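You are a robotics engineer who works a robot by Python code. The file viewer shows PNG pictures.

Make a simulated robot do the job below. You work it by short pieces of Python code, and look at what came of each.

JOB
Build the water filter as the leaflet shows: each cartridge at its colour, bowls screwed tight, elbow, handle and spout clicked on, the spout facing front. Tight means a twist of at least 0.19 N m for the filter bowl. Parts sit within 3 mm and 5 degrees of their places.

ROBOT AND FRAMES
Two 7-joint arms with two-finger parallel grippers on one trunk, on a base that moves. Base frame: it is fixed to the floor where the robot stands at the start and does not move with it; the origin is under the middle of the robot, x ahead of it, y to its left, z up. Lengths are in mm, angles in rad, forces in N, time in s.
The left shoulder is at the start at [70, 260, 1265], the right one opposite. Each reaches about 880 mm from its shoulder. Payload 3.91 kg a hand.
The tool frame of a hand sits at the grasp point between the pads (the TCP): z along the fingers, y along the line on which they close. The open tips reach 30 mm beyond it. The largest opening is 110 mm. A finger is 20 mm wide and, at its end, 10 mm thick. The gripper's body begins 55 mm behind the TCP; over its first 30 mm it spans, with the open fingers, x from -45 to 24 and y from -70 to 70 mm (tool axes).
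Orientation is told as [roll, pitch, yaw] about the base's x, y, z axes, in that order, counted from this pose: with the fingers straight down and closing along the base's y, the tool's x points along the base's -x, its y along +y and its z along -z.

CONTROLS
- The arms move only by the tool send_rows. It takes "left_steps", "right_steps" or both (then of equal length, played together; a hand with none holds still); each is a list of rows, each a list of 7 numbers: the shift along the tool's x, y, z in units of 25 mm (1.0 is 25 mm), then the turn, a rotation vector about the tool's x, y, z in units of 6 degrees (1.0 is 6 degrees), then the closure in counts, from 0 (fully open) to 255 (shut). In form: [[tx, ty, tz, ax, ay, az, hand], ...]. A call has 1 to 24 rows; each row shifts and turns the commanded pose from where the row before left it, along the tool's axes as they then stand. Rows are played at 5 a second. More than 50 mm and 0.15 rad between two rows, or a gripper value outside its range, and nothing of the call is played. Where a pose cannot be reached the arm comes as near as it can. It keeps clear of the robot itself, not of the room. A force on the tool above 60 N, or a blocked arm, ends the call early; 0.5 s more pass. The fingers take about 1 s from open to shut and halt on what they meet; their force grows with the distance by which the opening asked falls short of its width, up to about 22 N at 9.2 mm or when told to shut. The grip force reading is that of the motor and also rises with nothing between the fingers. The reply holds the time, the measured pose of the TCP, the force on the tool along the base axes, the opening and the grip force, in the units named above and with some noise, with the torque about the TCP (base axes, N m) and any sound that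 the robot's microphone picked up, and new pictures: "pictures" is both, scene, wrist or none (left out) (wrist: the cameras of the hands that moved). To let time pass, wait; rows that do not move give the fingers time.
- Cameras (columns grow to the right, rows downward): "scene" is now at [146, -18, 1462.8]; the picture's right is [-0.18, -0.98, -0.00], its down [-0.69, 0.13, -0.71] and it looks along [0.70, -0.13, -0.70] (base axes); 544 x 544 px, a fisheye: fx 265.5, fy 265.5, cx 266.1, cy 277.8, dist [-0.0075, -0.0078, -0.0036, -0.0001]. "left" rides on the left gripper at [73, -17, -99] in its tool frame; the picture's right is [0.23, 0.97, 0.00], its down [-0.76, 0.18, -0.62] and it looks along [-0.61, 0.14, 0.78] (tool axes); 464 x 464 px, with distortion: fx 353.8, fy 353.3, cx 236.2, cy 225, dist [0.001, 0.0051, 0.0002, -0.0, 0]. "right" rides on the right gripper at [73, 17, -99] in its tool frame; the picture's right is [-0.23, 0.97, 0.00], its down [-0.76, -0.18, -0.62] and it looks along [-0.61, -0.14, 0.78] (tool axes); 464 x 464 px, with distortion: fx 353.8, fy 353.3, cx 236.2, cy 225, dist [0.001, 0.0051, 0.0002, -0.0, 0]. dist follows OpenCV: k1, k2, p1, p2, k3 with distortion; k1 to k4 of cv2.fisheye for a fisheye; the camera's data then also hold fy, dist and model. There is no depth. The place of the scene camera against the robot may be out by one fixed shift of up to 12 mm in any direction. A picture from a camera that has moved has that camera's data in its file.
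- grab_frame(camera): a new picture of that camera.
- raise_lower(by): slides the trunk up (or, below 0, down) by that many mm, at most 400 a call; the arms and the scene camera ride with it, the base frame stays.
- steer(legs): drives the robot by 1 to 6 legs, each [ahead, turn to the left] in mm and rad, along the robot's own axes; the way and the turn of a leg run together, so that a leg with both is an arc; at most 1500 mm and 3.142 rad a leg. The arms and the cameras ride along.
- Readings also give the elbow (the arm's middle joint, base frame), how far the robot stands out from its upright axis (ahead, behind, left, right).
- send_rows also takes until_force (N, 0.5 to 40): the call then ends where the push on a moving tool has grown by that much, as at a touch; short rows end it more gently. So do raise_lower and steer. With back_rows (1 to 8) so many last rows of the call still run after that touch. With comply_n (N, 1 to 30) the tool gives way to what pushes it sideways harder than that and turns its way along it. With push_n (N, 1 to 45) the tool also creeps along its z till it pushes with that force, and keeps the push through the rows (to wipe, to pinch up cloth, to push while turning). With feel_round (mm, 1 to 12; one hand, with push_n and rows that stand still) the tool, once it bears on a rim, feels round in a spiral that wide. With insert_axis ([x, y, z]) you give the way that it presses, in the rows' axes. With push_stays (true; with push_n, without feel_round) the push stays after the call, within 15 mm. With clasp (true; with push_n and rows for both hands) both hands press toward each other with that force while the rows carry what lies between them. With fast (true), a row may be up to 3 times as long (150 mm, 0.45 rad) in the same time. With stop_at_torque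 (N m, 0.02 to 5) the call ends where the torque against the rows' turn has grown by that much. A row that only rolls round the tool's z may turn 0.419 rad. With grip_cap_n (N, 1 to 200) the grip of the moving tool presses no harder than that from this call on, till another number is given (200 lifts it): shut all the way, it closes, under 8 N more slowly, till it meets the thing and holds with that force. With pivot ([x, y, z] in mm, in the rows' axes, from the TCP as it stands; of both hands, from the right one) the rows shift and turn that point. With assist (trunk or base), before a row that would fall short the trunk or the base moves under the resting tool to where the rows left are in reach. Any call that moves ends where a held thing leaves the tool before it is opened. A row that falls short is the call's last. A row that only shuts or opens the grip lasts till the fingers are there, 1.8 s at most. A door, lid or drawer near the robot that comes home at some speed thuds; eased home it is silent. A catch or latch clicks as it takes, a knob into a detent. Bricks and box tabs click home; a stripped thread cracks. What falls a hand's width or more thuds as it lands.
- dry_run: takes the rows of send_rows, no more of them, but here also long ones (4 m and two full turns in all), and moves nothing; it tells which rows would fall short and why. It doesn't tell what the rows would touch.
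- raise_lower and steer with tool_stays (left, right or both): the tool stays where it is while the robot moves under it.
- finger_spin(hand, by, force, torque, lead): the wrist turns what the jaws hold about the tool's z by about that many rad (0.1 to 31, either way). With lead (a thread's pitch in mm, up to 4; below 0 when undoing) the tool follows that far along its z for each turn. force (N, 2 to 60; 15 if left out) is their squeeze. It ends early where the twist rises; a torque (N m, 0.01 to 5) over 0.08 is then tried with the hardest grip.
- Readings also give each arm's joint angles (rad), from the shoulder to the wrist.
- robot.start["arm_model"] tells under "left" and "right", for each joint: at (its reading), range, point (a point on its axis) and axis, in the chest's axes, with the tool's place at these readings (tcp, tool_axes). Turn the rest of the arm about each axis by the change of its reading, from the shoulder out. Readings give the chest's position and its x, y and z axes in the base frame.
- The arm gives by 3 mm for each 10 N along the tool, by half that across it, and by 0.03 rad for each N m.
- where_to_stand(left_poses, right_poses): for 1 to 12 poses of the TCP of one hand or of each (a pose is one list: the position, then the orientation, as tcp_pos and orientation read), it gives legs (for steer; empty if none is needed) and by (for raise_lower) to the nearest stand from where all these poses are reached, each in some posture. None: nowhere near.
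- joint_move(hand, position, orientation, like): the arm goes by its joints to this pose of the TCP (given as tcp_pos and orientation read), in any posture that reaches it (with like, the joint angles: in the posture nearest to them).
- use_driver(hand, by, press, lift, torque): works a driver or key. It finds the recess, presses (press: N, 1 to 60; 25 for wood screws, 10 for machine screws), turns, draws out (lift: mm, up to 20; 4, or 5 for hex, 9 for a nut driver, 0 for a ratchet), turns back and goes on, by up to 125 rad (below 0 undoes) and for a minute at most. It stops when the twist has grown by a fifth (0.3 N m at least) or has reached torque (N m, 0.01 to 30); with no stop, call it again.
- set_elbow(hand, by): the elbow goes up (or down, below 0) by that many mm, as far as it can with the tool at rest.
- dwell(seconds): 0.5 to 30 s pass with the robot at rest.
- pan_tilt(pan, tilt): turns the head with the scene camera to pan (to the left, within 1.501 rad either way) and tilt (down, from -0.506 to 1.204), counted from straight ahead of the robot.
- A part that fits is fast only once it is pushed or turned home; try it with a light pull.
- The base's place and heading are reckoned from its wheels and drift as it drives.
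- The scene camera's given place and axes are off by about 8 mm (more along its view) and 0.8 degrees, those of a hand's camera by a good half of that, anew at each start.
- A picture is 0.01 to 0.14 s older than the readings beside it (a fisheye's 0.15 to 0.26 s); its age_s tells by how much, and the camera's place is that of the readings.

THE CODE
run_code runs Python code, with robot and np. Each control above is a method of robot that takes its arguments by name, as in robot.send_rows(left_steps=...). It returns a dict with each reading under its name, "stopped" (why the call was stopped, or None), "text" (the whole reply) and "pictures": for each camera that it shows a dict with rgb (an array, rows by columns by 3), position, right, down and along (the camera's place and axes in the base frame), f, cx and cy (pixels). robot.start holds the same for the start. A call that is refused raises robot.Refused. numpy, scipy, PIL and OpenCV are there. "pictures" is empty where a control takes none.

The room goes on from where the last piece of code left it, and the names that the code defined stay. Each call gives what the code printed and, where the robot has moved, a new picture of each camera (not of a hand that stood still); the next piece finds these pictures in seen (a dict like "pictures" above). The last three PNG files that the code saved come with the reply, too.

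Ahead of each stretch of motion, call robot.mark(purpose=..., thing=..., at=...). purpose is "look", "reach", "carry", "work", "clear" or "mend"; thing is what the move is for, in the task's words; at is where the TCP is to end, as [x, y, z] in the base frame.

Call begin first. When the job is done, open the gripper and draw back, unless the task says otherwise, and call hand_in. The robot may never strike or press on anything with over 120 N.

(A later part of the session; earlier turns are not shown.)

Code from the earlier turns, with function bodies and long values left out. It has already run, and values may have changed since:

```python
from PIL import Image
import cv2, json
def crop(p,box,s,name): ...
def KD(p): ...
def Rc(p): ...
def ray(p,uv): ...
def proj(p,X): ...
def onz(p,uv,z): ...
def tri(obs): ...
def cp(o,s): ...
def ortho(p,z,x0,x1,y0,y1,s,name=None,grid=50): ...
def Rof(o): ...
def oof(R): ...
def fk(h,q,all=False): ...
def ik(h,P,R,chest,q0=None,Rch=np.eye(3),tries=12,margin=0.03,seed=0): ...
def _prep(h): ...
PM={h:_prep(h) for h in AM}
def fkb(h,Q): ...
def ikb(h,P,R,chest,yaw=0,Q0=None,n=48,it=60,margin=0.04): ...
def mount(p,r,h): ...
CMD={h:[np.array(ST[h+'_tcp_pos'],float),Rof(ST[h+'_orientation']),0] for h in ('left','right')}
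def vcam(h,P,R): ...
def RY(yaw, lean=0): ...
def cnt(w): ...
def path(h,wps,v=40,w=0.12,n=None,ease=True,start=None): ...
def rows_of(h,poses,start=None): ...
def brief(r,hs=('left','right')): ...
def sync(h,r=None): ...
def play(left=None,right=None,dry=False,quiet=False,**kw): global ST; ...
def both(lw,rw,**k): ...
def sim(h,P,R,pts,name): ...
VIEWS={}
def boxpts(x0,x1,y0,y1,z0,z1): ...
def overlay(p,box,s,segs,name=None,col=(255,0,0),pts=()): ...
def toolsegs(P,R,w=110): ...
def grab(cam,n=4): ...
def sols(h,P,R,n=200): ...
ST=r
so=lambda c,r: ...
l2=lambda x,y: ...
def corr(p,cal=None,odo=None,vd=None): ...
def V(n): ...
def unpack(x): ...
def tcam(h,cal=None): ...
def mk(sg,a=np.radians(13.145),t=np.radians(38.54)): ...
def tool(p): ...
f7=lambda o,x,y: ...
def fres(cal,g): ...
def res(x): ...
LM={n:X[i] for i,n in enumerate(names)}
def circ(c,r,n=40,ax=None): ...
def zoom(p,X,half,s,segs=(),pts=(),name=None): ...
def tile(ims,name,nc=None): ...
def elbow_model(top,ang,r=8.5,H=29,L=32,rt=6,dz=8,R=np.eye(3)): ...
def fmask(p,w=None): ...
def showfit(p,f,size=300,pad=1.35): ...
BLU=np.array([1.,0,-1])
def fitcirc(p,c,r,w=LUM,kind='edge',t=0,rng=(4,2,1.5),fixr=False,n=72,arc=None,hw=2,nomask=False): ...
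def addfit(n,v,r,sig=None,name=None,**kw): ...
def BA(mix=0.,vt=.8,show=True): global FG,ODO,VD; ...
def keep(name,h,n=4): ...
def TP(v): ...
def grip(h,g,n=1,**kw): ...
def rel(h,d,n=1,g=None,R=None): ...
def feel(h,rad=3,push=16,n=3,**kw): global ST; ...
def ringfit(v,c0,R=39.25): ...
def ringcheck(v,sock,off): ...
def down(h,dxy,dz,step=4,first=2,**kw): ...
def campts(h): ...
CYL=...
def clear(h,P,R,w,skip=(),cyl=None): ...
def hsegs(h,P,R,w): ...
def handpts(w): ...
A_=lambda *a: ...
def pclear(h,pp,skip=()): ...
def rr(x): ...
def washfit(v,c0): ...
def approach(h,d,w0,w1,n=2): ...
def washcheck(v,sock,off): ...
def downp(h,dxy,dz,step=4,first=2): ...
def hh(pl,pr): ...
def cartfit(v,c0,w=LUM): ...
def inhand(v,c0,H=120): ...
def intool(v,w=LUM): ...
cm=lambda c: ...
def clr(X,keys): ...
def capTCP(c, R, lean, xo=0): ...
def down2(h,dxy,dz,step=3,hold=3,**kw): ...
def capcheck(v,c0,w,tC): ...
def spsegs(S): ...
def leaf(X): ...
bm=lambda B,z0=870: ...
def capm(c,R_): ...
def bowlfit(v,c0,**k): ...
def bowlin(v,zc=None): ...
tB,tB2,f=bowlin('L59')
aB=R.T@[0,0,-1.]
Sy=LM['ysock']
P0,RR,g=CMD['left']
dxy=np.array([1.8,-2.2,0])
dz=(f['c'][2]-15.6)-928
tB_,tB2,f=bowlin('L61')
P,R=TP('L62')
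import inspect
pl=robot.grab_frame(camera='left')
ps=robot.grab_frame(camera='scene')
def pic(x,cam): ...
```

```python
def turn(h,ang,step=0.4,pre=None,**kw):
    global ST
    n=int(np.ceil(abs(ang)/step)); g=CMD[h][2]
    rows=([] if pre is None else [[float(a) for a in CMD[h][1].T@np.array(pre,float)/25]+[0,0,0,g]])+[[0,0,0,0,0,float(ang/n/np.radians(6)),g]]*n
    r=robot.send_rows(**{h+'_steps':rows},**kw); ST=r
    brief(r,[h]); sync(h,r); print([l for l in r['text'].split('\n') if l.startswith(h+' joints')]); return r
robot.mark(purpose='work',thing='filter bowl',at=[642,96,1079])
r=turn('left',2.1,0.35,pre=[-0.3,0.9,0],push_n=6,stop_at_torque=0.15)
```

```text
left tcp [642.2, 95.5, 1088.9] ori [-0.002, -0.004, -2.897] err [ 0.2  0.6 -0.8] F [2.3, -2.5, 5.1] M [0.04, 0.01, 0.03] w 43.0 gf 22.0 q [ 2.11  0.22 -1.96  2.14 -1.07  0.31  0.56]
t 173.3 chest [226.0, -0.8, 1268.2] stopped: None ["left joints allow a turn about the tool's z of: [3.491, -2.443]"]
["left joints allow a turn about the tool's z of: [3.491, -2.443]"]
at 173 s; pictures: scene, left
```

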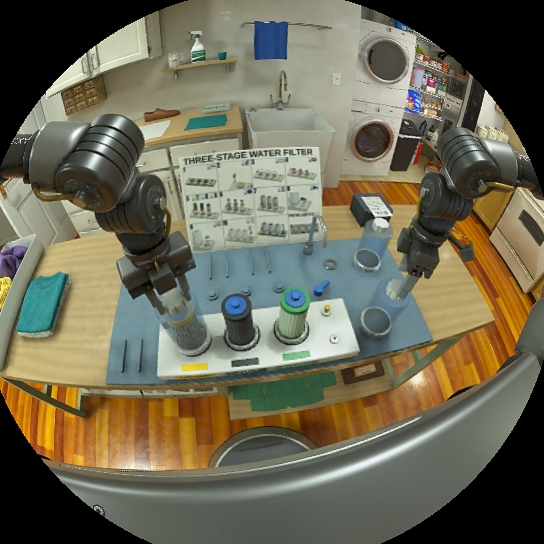

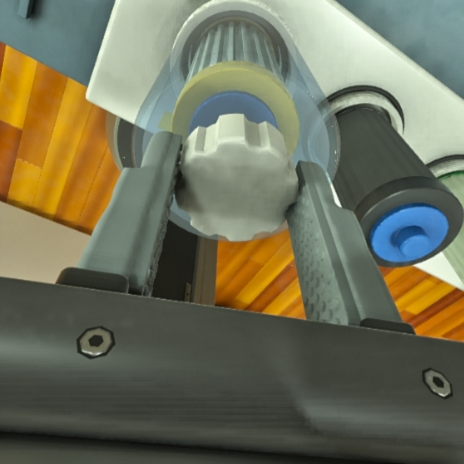

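```python
r=turn('left',3.3,0.4,push_n=6,stop_at_torque=0.15)
keep('L63','left'); keep('S63','scene')
p=V('S63'); c=np.array([641.9,96.2,920.])
tile([zoom(p,c,28,12,segs=[circ(c-[0,0,12],43)]), np.array(Image.fromarray(VIEWS['L63']['rgb']).crop((130,0,354,224)).resize((672,672),Image.BICUBIC))],'a.png')
```

```text
left tcp [641.9, 96.5, 1087.3] ori [-0.002, 0.001, 0.08] err [-0.3  1.  -1.6] F [1.6, -2.6, 2.2] M [0.02, -0.03, 0.01] w 43.0 gf 21.9 q [ 2.13  0.21 -2.    2.14 -1.02  0.3  -2.74]
t 175.7 chest [226.3, -0.8, 1268.1] stopped: None ["left joints allow a turn about the tool's z of: [0.175, -5.76]"]
["left joints allow a turn about the tool's z of: [0.175, -5.76]"]
at 176 s; pictures: scene, left, a.png
```

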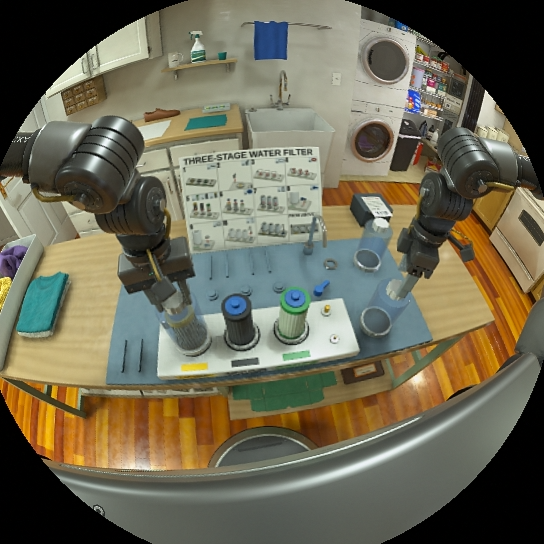

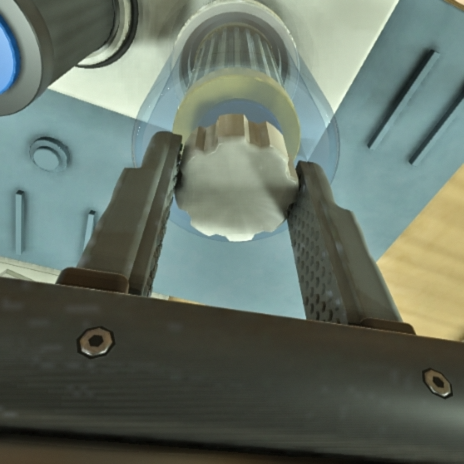

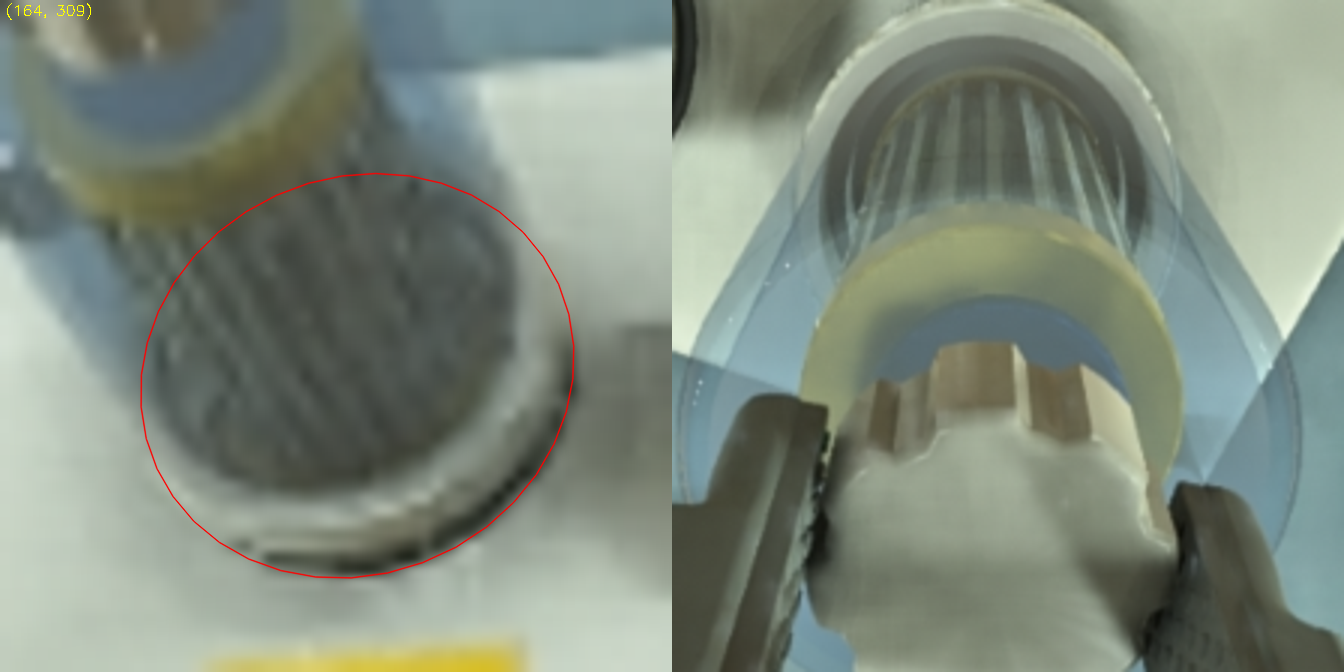

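```python
r=robot.finger_spin(hand='left',by=24,force=15,torque=0.3,lead=3); ST=r
print(r['text']); sync('left',r)
```

```text
clock: 247.5
left_tcp_pos: [640.6, 93.7, 1080.7]
left_orientation: [0.008, -0.001, -2.044]
left_force: [0.5, 1.0, 0.3]
left_mean force: [0.05, 0.09, 0.2]
left_moment: [-0.01, 0.0, -0.04]
left_width: 65.7
left_grip_force: 0.1
left_joint angles: [1.819, 0.272, -1.59, 2.129, -1.48, 0.222, 1.391]
left_elbow: [661.0, 332.9, 1358.9]
right_tcp_pos: [614.1, -356.8, 1073.5]
right_orientation: [0.0, 0.0, 1.001]
right_force: [-1.0, -0.7, 1.2]
right_mean force: [-0.19, -0.1, 0.02]
right_moment: [-0.01, -0.01, 0.0]
right_width: 61.7
right_grip_force: 0.0
right_joint angles: [2.236, 0.955, -2.204, 2.349, -1.267, 0.213, 1.881]
right_elbow: [498.3, -555.7, 1398.9]
trunk travel left (down, up): [-778.0, 162.0]
robot x, y, heading: [225.3, 1.0, 0.002]
stands out: [503.0, 284.0, 394.0, 632.0]
chest position: [225.8, -0.7, 1268.4]
chest axes: [[1.0, 0.0023, -0.0002], [-0.0023, 1.0, 0.0001], [0.0002, -0.0001, 1.0]]
head pan, tilt: [-0.199, 0.899]
fingers rolled: 13.299
strokes: 8
stopped: the twist at the wrist rose to the torque asked for
at 248 s; pictures: scene, left
```

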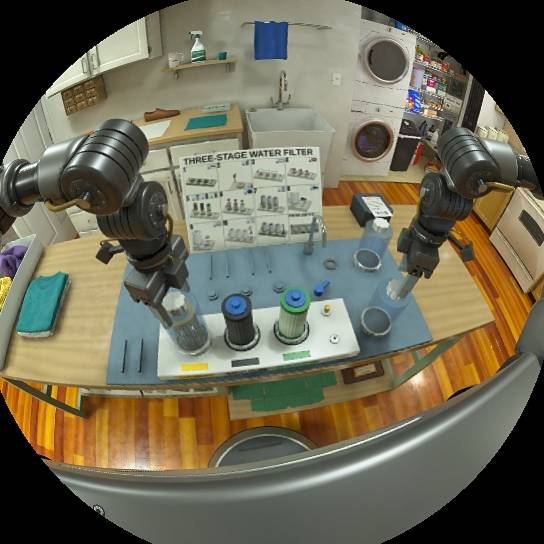

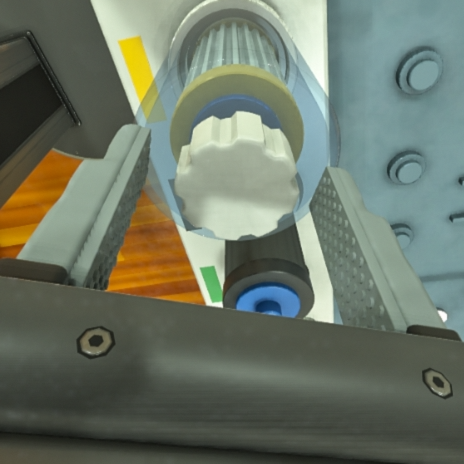

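```python
CMD['left'][2]=cnt(66)
keep('L64','left'); keep('S64','scene',8)
c=np.array([641.9,96.2,920.])
ims=[]
for v in ('S63','S64'):
    ims.append(zoom(V(v),c,28,9))
for v in ('L63','L64'):
    ims.append(np.array(Image.fromarray(VIEWS[v]['rgb']).crop((110,0,362,252)).resize((504,504),Image.BICUBIC)))
tile(ims,'a.png',2)
for v in ('L63','L64'):
    P,R=TP(v); p=V(v); print(v,P.round(1))
    for z in (-13,):
        ims=[]
        f=fitcirc(p,np.array([642,96.2,P[2]-13]),21.5,w=[-1,-1,-1],rng=(6,3,2))
        if f: print(f['c'].round(1),round(f['r'],2),f['rms'],f['n'])
```

```text
L63 [ 641.8   96.7 1087.5]
[ 642.9   96.6 1074.5] 20.96 0.1743120567254191 23
L64 [ 641.2   94.8 1080.8]
[ 641.6   95.  1067.8] 21.74 0.41793461123831877 38
at 248 s; pictures: a.png
```

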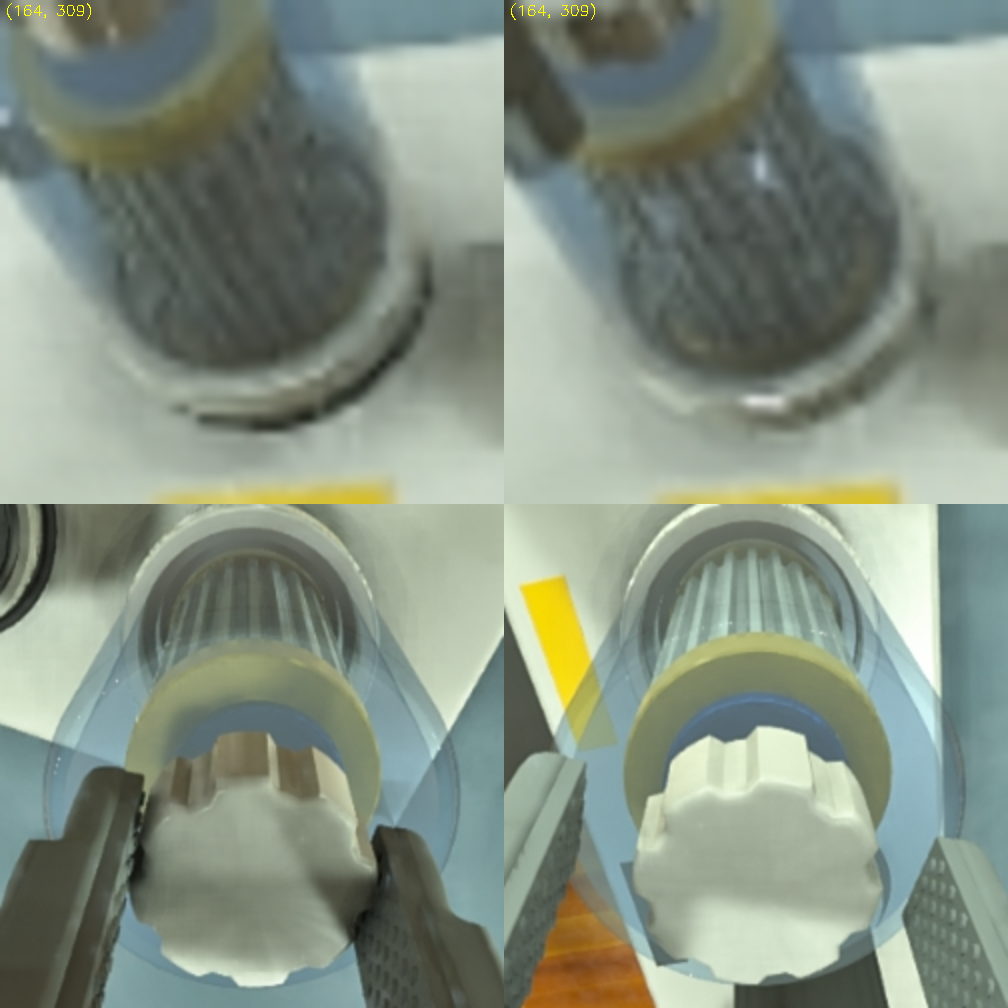

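```python
keep('R65','right'); P,R=TP('R65'); print(P.round(1), oof(R).round(3))
f=bowlfit('R65',[612.3,-355,885.6]); print(f['c'].round(1),f['r'],f['rms'],f['n'])
f2=fitcirc(V('R65'),[612.3,-355,1027],21.6,w=[-1,-1,-1],rng=(6,3,2)); print(f2['c'].round(1),f2['r'],f2['n'])
tile([showfit(V('R65'),f,450),showfit(V('R65'),f2,450)],'a.png')
print({k:np.round(v,0).tolist() if len(v)==4 else 'seg' for k,v in CYL.items()})
print(PM['right'][7])
sync('right'); 
Y=3.3
pp=path('right',[([612.3,-355,1040],RY(1.0),cnt(62)),([612.3,-350,1130],RY(1.3)),([620,-290,1226],RY(2.0)),([635,-15.4,1228],RY(Y)),([635,-15.4,1089],RY(Y))],v=45,w=.14)
play(right=pp,dry=True)
```

```text
[ 613.1 -356.4 1073.4] [ 0. -0.  1.]
[ 613.2 -355.   885.6] 36.98183926654143 0.07543417946900477 113
[ 613.2 -354.3 1027. ] 21.200341877863252 52
{'bowlL': [794.0, 272.0, 42.0, 1012.0], 'knobL': [794.0, 272.0, 27.0, 1028.0], 'black': [635.0, -15.0, 29.0, 1042.0], 'green': [628.0, -127.0, 29.0, 1042.0], 'yellow': [642.0, 96.0, 29.0, 1042.0], 'bowlF': [815.0, -422.0, 42.0, 1012.0], 'knobF': [815.0, -422.0, 27.0, 1028.0], 'bowlN': [612.0, -356.0, 42.0, 1012.0], 'knobN': [612.0, -356.0, 27.0, 1028.0], 'elbow': [690, 161, 9, 935], 'tube': [712, 160, 10, 935], 'spout0': 'seg', 'spout1': 'seg', 'spout2': 'seg', 'spout3': 'seg', 'spout4': 'seg', 'hub': [880, -252, 15, 903], 'handle': [736, -234, 12, 889], 'lever': [755, -258, 10, 889]}
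[[-1.15  2.97]
 [-0.4   2.57]
 [-2.57  2.57]
 [ 0.03  2.51]
 [-1.47  1.47]
 [-2.01  2.01]
 [-3.    3.  ]]
right 27 rows; every row is in reach
at 248 s; pictures: scene, a.png
```

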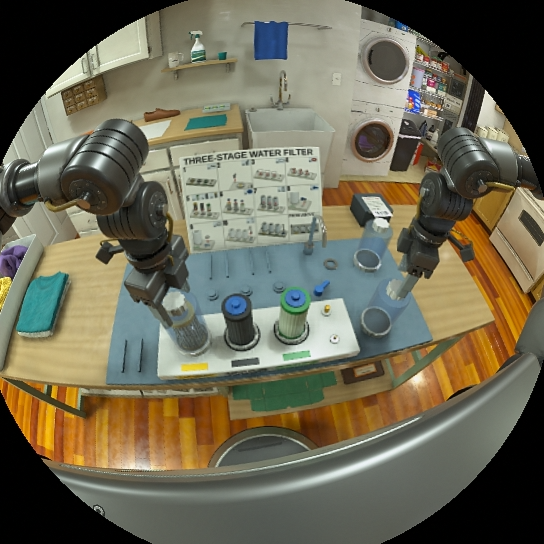

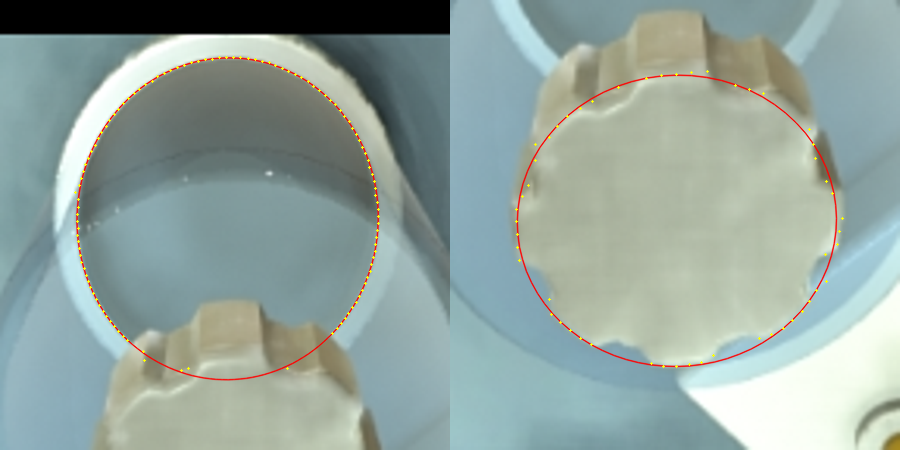

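```python
CYL.pop('bowlL'); CYL.pop('knobL'); CYL['bowlY']=[642,96,42,1052]; CYL['knobY']=[642,96,25,1068]
CMD['right'][0]=np.array([613.1,-356.4,1073.4]); CMD['right'][1]=RY(1.0)
RL=CMD['left'][1]
pl=path('left',[([641,95,1125],RL,cnt(70)),([625,160,1165],RY(-1.9)),([560,290,1170],RY(-1.6),cnt(70))],v=36,w=.1)
pr=path('right',[([613.2,-355.0,1040],RY(1.0),cnt(58))],v=12)
pr+= [(pr[-1][0],pr[-1][1],cnt(58))]+[(pr[-1][0],pr[-1][1],cnt(28))]*4
print(len(pl),len(pr),pclear('left',pl,skip=('knobY',)))
robot.mark(purpose='reach',thing='second filter bowl',at=[613,-355,1040])
r=play(left=pl,right=pr)
keep('R66','right'); a,b,f=bowlin('R66'); print(a.round(2),b.round(2),f['r'],f['n'],f['rms'],TP('R66')[0].round(1))
tile([showfit(V('R66'),f,450)],'a.png')
```

```text
9 9 (10, 'bowlY', [641.0, 94.0, 1092.0])
left tcp [561.9, 292.5, 1169.7] ori [-0.002, -0.001, -1.598] err [ 1.9  2.5 -0.3] F [-0.1, 0.5, -0.2] M [-0.03, 0.0, -0.01] w 70.3 gf 0.1 q [ 2.79  0.6  -2.57  2.51 -0.79  0.48  1.57]
right tcp [613.9, -355.0, 1038.6] ori [0.004, 0.004, 0.999] err [ 0.7  0.  -1.4] F [-0.4, 0.5, 1.7] M [0.13, 0.06, 0.02] w 42.8 gf 21.7 q [ 2.14  0.95 -2.23  2.34 -1.22  0.11  1.87]
t 250.6 chest [226.1, -0.3, 1268.5] stopped: None ["left joints allow a turn about the tool's z of: [4.538, 0.0]", "right joints allow a turn about the tool's z of: [1.047, -4.887]"]
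[ -0.89  -0.92 154.5 ] [ -0.62  -0.85 153.54] 37.138187910801186 125 0.068808579522701 [ 613.2 -355.1 1039.1]
at 251 s; pictures: scene, right, left, a.png
```

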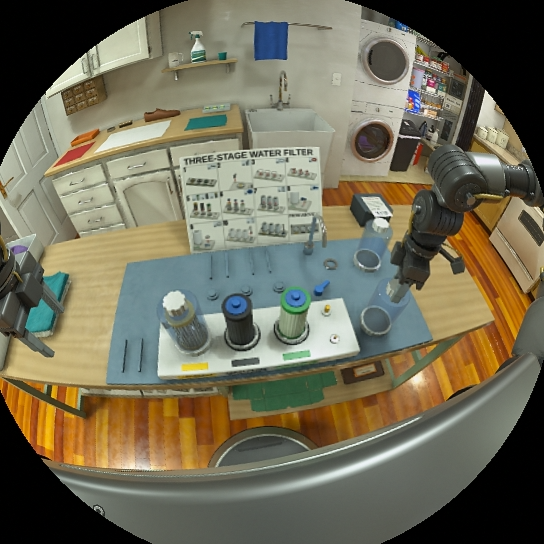

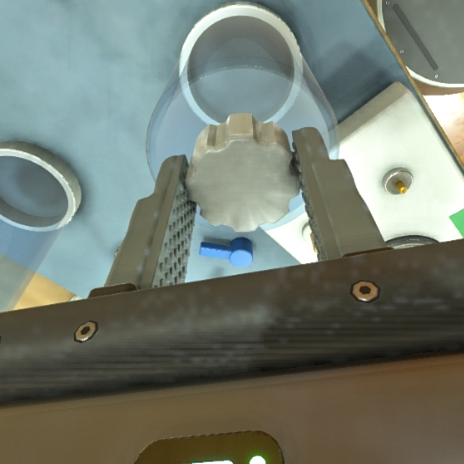

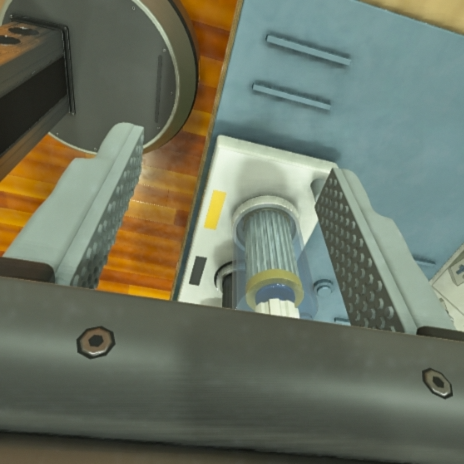

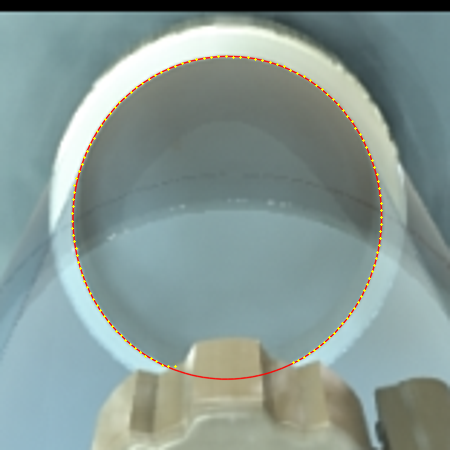

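```python
CYL.pop('bowlN'); CYL.pop('knobN')
tBR=np.array([-0.6,-0.85,153.6])
Y=3.4
tg=np.array([635.0,-15.4,0])-RY(Y)@[tBR[0],tBR[1],0]; tg[2]=1224
pr=path('right',[([613.5,-353,1095],RY(1.2)),([617,-305,1200],RY(1.85)),([625,-205,1229],RY(2.5)),(tg,RY(Y))],v=40,w=.14)
print(len(pr),[(p[0][1].round(),(p[0][2]-169.2).round()) for p in pr])
robot.mark(purpose='carry',thing='second filter bowl',at=[635,-15,1089])
r=play(right=pr)
keep('R67','right'); a,b,f=bowlin('R67',TP('R67')[0]+TP('R67')[1]@tBR); print(a.round(2),b.round(2),f['r'],f['n'],f['rms'],TP('R67')[0].round(1))
tile([showfit(V('R67'),f,600)],'a.png')
```

```text
19 [(np.float64(-355.0), np.float64(895.0)), (np.float64(-353.0), np.float64(929.0)), (np.float64(-348.0), np.float64(956.0)), (np.float64(-339.0), np.float64(982.0)), (np.float64(-328.0), np.float64(1004.0)), (np.float64(-316.0), np.float64(1021.0)), (np.float64(-302.0), np.float64(1033.0)), (np.float64(-286.0), np.float64(1042.0)), (np.float64(-266.0), np.float64(1049.0)), (np.float64(-244.0), np.float64(1055.0)), (np.float64(-221.0), np.float64(1059.0)), (np.float64(-197.0), np.float64(1060.0)), (np.float64(-173.0), np.float64(1060.0)), (np.float64(-147.0), np.float64(1060.0)), (np.float64(-120.0), np.float64(1059.0)), (np.float64(-91.0), np.float64(1059.0)), (np.float64(-62.0), np.float64(1057.0)), (np.float64(-30.0), np.float64(1056.0)), (np.float64(-16.0), np.float64(1055.0))]
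right tcp [635.2, -17.6, 1222.8] ori [-0.003, 0.0, -2.883] err [-0.6 -1.5 -1.2] F [0.2, 0.5, -2.8] M [0.01, -0.04, -0.03] w 42.7 gf 21.8 q [ 2.39  0.07 -1.86  1.9  -1.06  0.69  0.07]
t 254.9 chest [226.3, -0.2, 1267.7] stopped: None ["right joints allow a turn about the tool's z of: [2.967, -3.142]"]
[ -0.48  -0.77 153.6 ] [ -0.43  -0.76 153.41] 37.02808053011155 86 0.10387959235534111 [ 634.4  -17.4 1222.3]
at 255 s; pictures: scene, right, a.png
```

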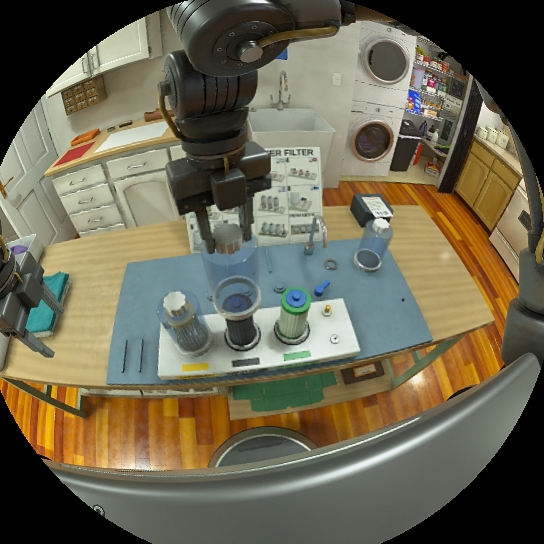

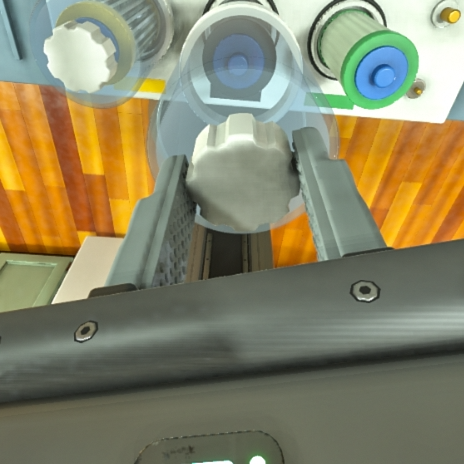

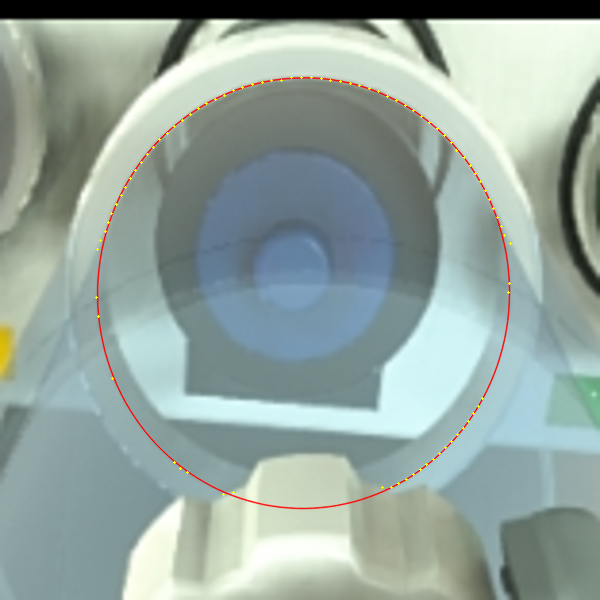

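```python
keep('S67','scene',8); p=V('S67'); X=onz(p,[404,299],870) if True else None; print(X)
ims=[zoom(p,X,25,10)]
for v in ('S48',): ims.append(zoom(V(v),X,25,10))
P,R=TP('R67'); pv=V('R67')
f=fitcirc(pv,[635,-15.4,1032],20.5,w=BLU if False else [1,0,-1],rng=(6,3,2)); print(f['c'].round(1),f['r'],f['n'])
ims.append(showfit(pv,f,500))
tile(ims,'a.png',3)
print((P+R@[-0.45,-0.77,169]).round(1)); print(list(VIEWS))
```

```text
[ 659.67 -482.16  870.  ]
[ 633.1  -14.2 1032. ] 20.00188200577276 72
[ 633.6  -15.9 1053.3]
['L2', 'S2', 'R2', 'R3', 'L3', 'S3', 'S0', 'L0', 'R0', 'S1', 'L1', 'R1', 'R4', 'L4', 'R5', 'R6', 'L6', 'S6', 'R7', 'L7', 'R8', 'L8', 'R9', 'L9', 'L10', 'R10', 'L11', 'L12', 'L13', 'L14', 'S14', 'L15', 'L16', 'L17', 'S17', 'L18', 'S18', 'L19', 'L20', 'S20', 'L21', 'L22', 'S22', 'L23', 'L24', 'L25', 'R25', 'L26', 'R26', 'L27', 'R27', 'R28', 'L28', 'R29', 'L29', 'R30', 'L30', 'L31', 'R31', 'L32', 'L33', 'L34', 'R34', 'R35', 'R36', 'L36', 'R37', 'R38', 'L38', 'R39', 'L39', 'R40', 'R41', 'L42', 'R42', 'L43', 'R43', 'R44', 'R45', 'L45', 'R46', 'R47', 'R48', 'S48', 'R49', 'R50', 'R51', 'R52', 'S52', 'R53', 'R54', 'R55', 'L55', 'R56', 'R57', 'L58', 'R58', 'L59', 'L60', 'L61', 'S61', 'L62', 'L63', 'S63', 'L64', 'S64', 'R65', 'R66', 'R67', 'S67']
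at 255 s; pictures: a.png
```

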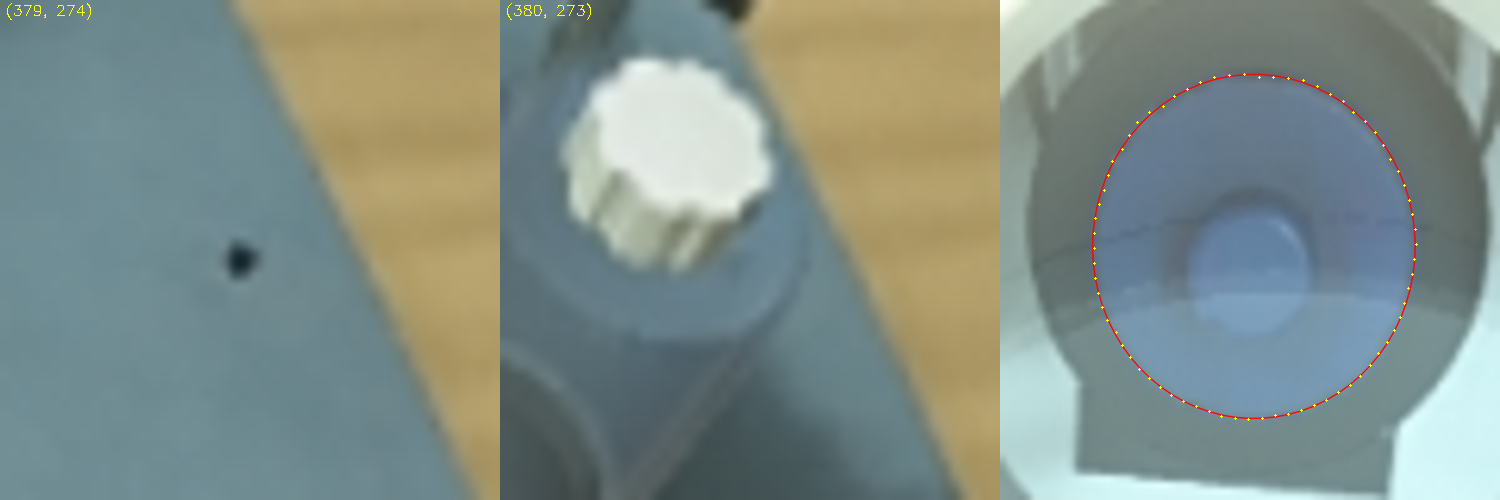

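```python
ims=[];nm=[]
for v in VIEWS:
    try:
        p=V(v); d=X-p['position']
        if d@p['along']<=0.3*np.linalg.norm(d): continue
        u=proj(p,X); H=p['rgb'].shape[0]
        if v[0]!='S' and u[1]>270: continue
        if 5<u[0]<H-5 and 5<u[1]<H-5:
            im=zoom(p,X,20,5); cv2.putText(im,v,(5,190),0,.6,(0,0,255),2); ims.append(im); nm.append(v)
    except Exception as e: print(v,e)
print(nm); tile(ims,'a.png',7)
```

```text
['S2', 'R2', 'R3', 'S3', 'S0', 'R0', 'S1', 'R1', 'R4', 'R5', 'S6', 'S14', 'S17', 'S18', 'S20', 'S22', 'S48', 'S52', 'S61', 'S63', 'S64', 'S67']
at 255 s; pictures: a.png
```

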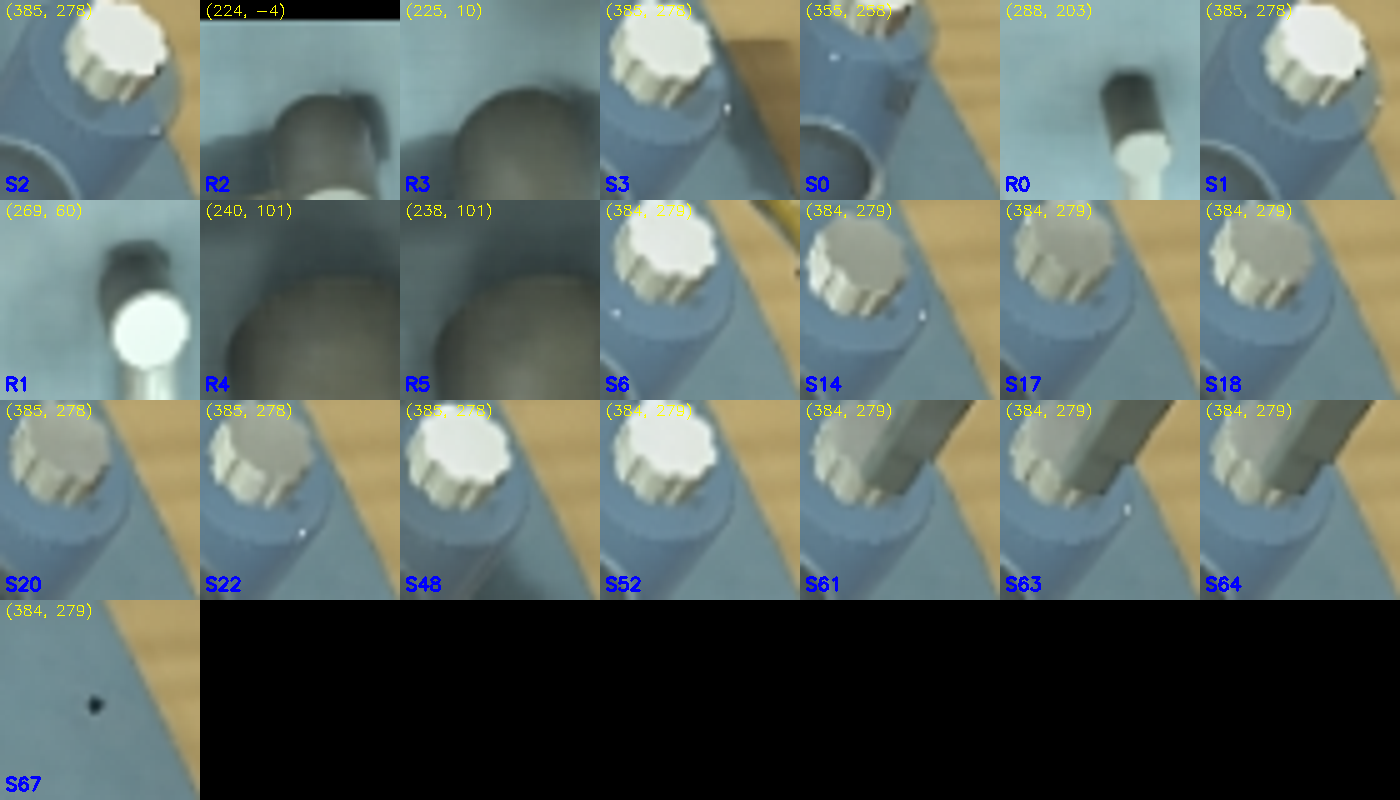

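```python
tBR=np.array([-0.45,-0.77,153.5])
P0=CMD['right'][0].copy()
pr=path('right',[(P0+[0.3,0.3,-30],),(P0+[0.3,0.3,-127],)],v=22)
r=play(right=pr)
keep('R68','right'); P,R=TP('R68'); a,b,f=bowlin('R68',P+R@tBR); print(a.round(2),b.round(2),f['r'],f['n'],f['rms'],P.round(1),'foot',(P+R@(tBR+[0,0,15.6])).round(1))
pv=V('R68'); c=np.array([635,-15.4,920.2])
Image.fromarray(zoom(pv,c+[0,0,10],80,6,segs=[circ(c,32),circ(P+R@tBR,37)])).save('a.png')
```

```text
right tcp [636.3, -16.0, 1095.0] ori [-0.005, 0.001, -2.885] err [ 0.2 -0.2 -2. ] F [0.1, -0.1, -2.1] M [0.02, -0.02, -0.01] w 42.7 gf 21.7 q [ 2.16  0.01 -1.97  2.   -0.97  0.38  0.16]
t 256.8 chest [226.1, 0.2, 1267.5] stopped: None ["right joints allow a turn about the tool's z of: [2.793, -3.316]"]
[  0.63  -0.32 153.5 ] [ -1.49  -0.78 160.99] 35.94753941124506 79 0.26042981665720616 [ 636.   -15.7 1095.4] foot [635.5 -14.7 926.3]
at 257 s; pictures: scene, right, a.png
```

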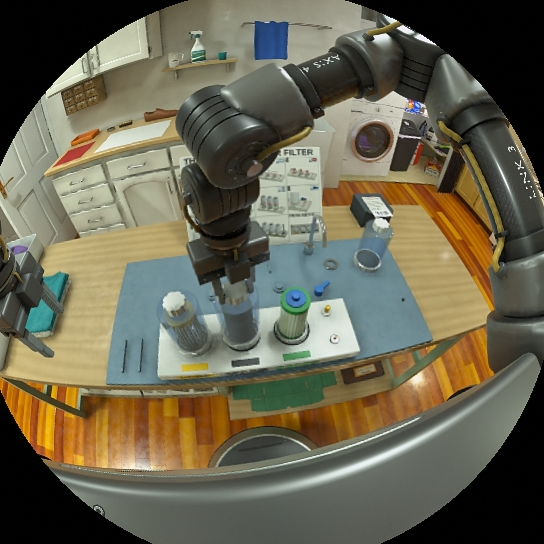

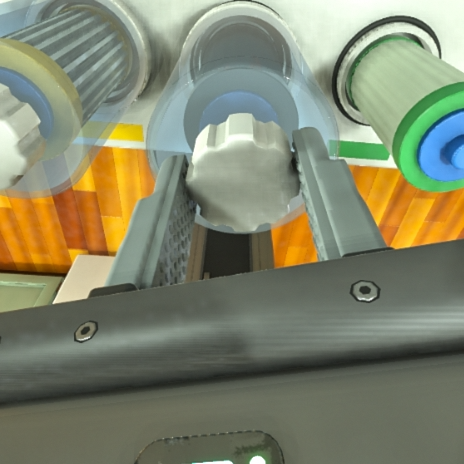

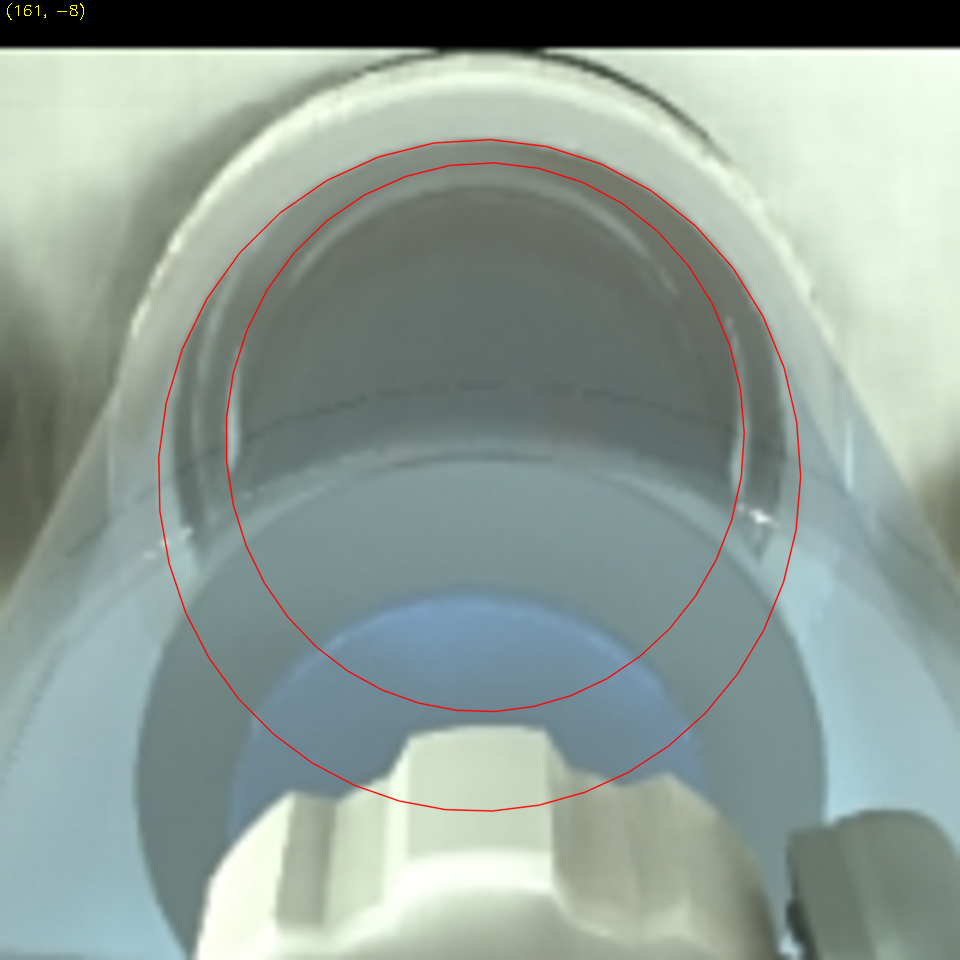

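```python
r=down('right',(-0.3,-0.3),10,step=2.5,first=2,until_force=3)
z0=r['right_tcp_pos'][2]; print('foot',z0-169.1)
if r['stopped'] and z0<1091.5:
    robot.mark(purpose='work',thing='second filter bowl',at=[635,-15,1079])
    r=turn('right',2.65,0.38,push_n=6,stop_at_torque=0.15)
```

```text
right tcp [637.0, -17.0, 1087.0] ori [-0.003, 0.001, -2.885] err [ 1.2 -0.9  0. ] F [-0.6, -0.1, -3.4] M [0.05, 0.07, 0.02] w 42.7 gf 21.9 q [ 2.14  0.01 -1.98  2.01 -0.97  0.36  0.17]
t 258.4 chest [226.2, 0.3, 1267.4] stopped: stopped in row 5 (right hand): the force on the tool changed by as much as was asked; the commanded pose now lies on the row's line, as far along as the tool got ["right joints allow a turn about the tool's z of: [2.793, -3.316]", "stopped in row 5 (right hand): the force on the tool changed by as much as was asked; the commanded pose now lies on the row's line, as far along as the tool got"]
foot 917.9
right tcp [634.5, -16.7, 1087.8] ori [-0.001, 0.001, 0.748] err [-2.5  0.3  0.8] F [-2.4, -1.3, 2.7] M [-0.07, 0.1, 0.03] w 42.7 gf 21.9 q [ 1.96  0.05 -1.75  1.98 -1.27  0.3   2.77]
t 260.3 chest [226.1, 0.9, 1268.7] stopped: None ["right joints allow a turn about the tool's z of: [0.175, -5.934]"]
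["right joints allow a turn about the tool's z of: [0.175, -5.934]"]
at 260 s; pictures: scene, right
```

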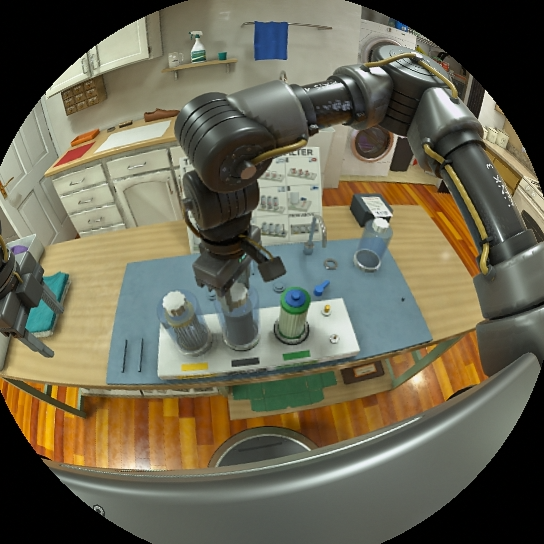

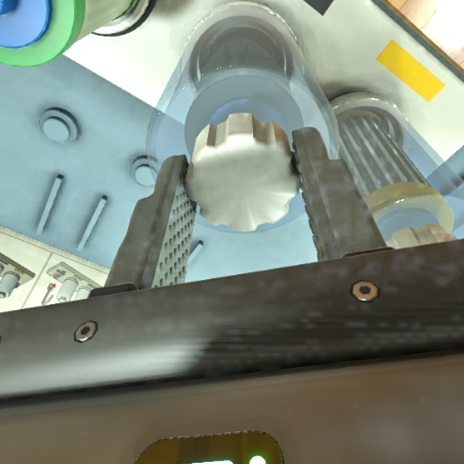

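```python
keep('R69','right',8); keep('S69','scene',8)
for v in ('R68','R69','L62','L63','L64'): print(v,tool(VIEWS[v])[0].round(2),VIEWS[v]['tcp'],TP(v)[0].round(1),oof(TP(v)[1]).round(4))
ims=[np.array(Image.fromarray(VIEWS[v]['rgb']).crop((115,0,367,252)).resize((504,504),Image.BICUBIC)) for v in ('R68','R69')]
c=np.array([635,-15.4,920.])
ims+= [zoom(V('S69'),c,28,9),zoom(V('S69'),[642,96,920],28,9)]
tile(ims,'a.png',2)
import time
print([np.round(robot.grab_frame(camera='right')['pictures']['right']['position'],2).tolist() for i in range(4)])
```

```text
R68 [ 635.62  -15.39 1095.82] [ 636.3  -16.  1095. ] [ 636.   -15.7 1095.4] [-0.    0.   -2.89]
R69 [ 635.44  -17.89 1087.5 ] [ 634.5  -16.7 1087.8] [ 635.   -17.3 1087.6] [-0.    0.    0.75]
L62 [ 641.6    95.37 1090.02] [ 642.    94.9 1089.7] [ 641.8   95.1 1089.9] [-0.  -0.  -0.8]
L63 [ 641.79   96.98 1087.63] [ 641.9   96.5 1087.3] [ 641.8   96.7 1087.5] [-0.    0.    0.08]
L64 [ 641.76   95.91 1080.89] [ 640.6   93.7 1080.7] [ 641.2   94.8 1080.8] [ 0.01 -0.   -2.05]
[[570.4, -54.7, 1186.8], [570.4, -54.7, 1186.8], [570.4, -54.7, 1186.8], [570.4, -54.7, 1186.8]]
at 260 s; pictures: a.png
```

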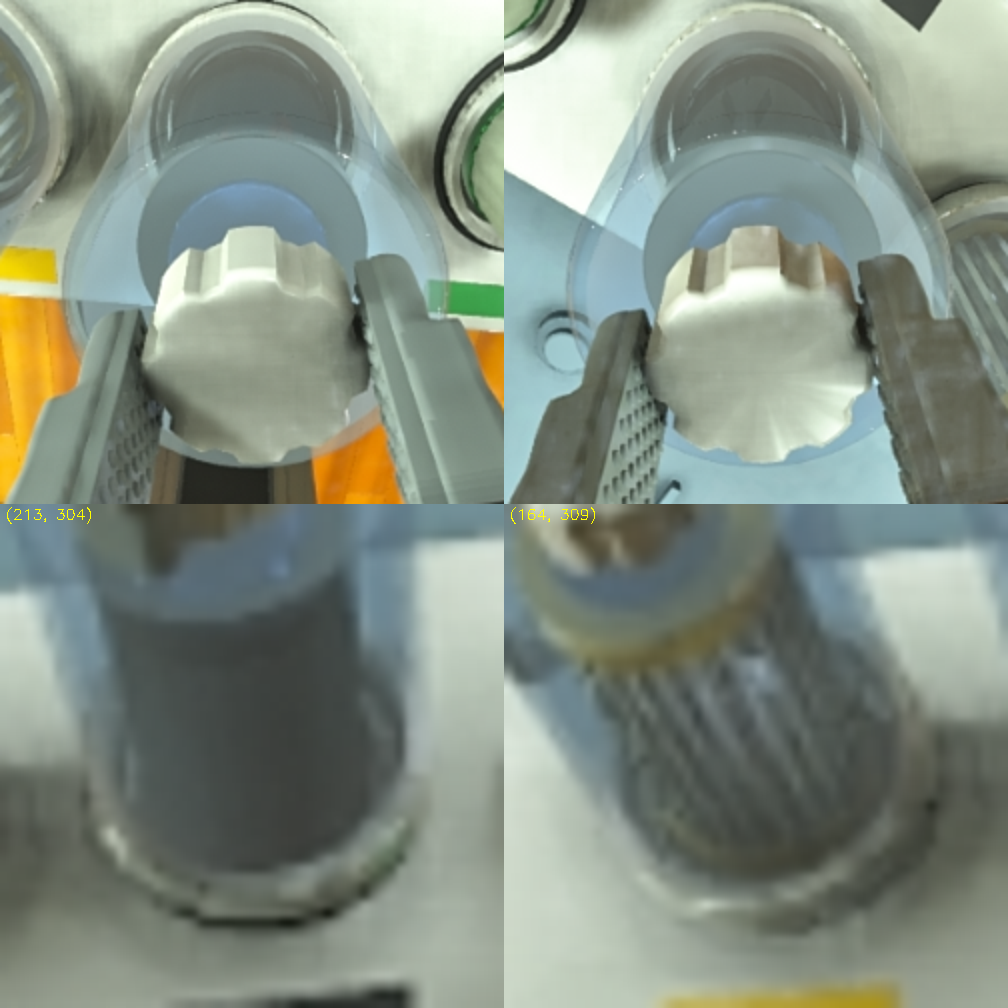

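```python
p=V('R65'); c=np.array([613.2,-354.7,0])
Image.fromarray(zoom(p,c+[0,0,1020],70,7,segs=[circ(c+[0,0,z],21.75) for z in (1027,1012,1007)])).save('a.png')
p=V('R69'); P,R=TP('R69')
segs=[np.array([P+R@[x,y,z] for x in (-10,10)]) for y in (-21.4,21.4) for z in (30,)]+[circ(P-[0,0,z],21.75) for z in (12,30)]
Image.fromarray(zoom(p,P-[0,0,20],90,5.5,segs=segs)).save('b.png')
```

```text
at 260 s; pictures: a.png, b.png
```

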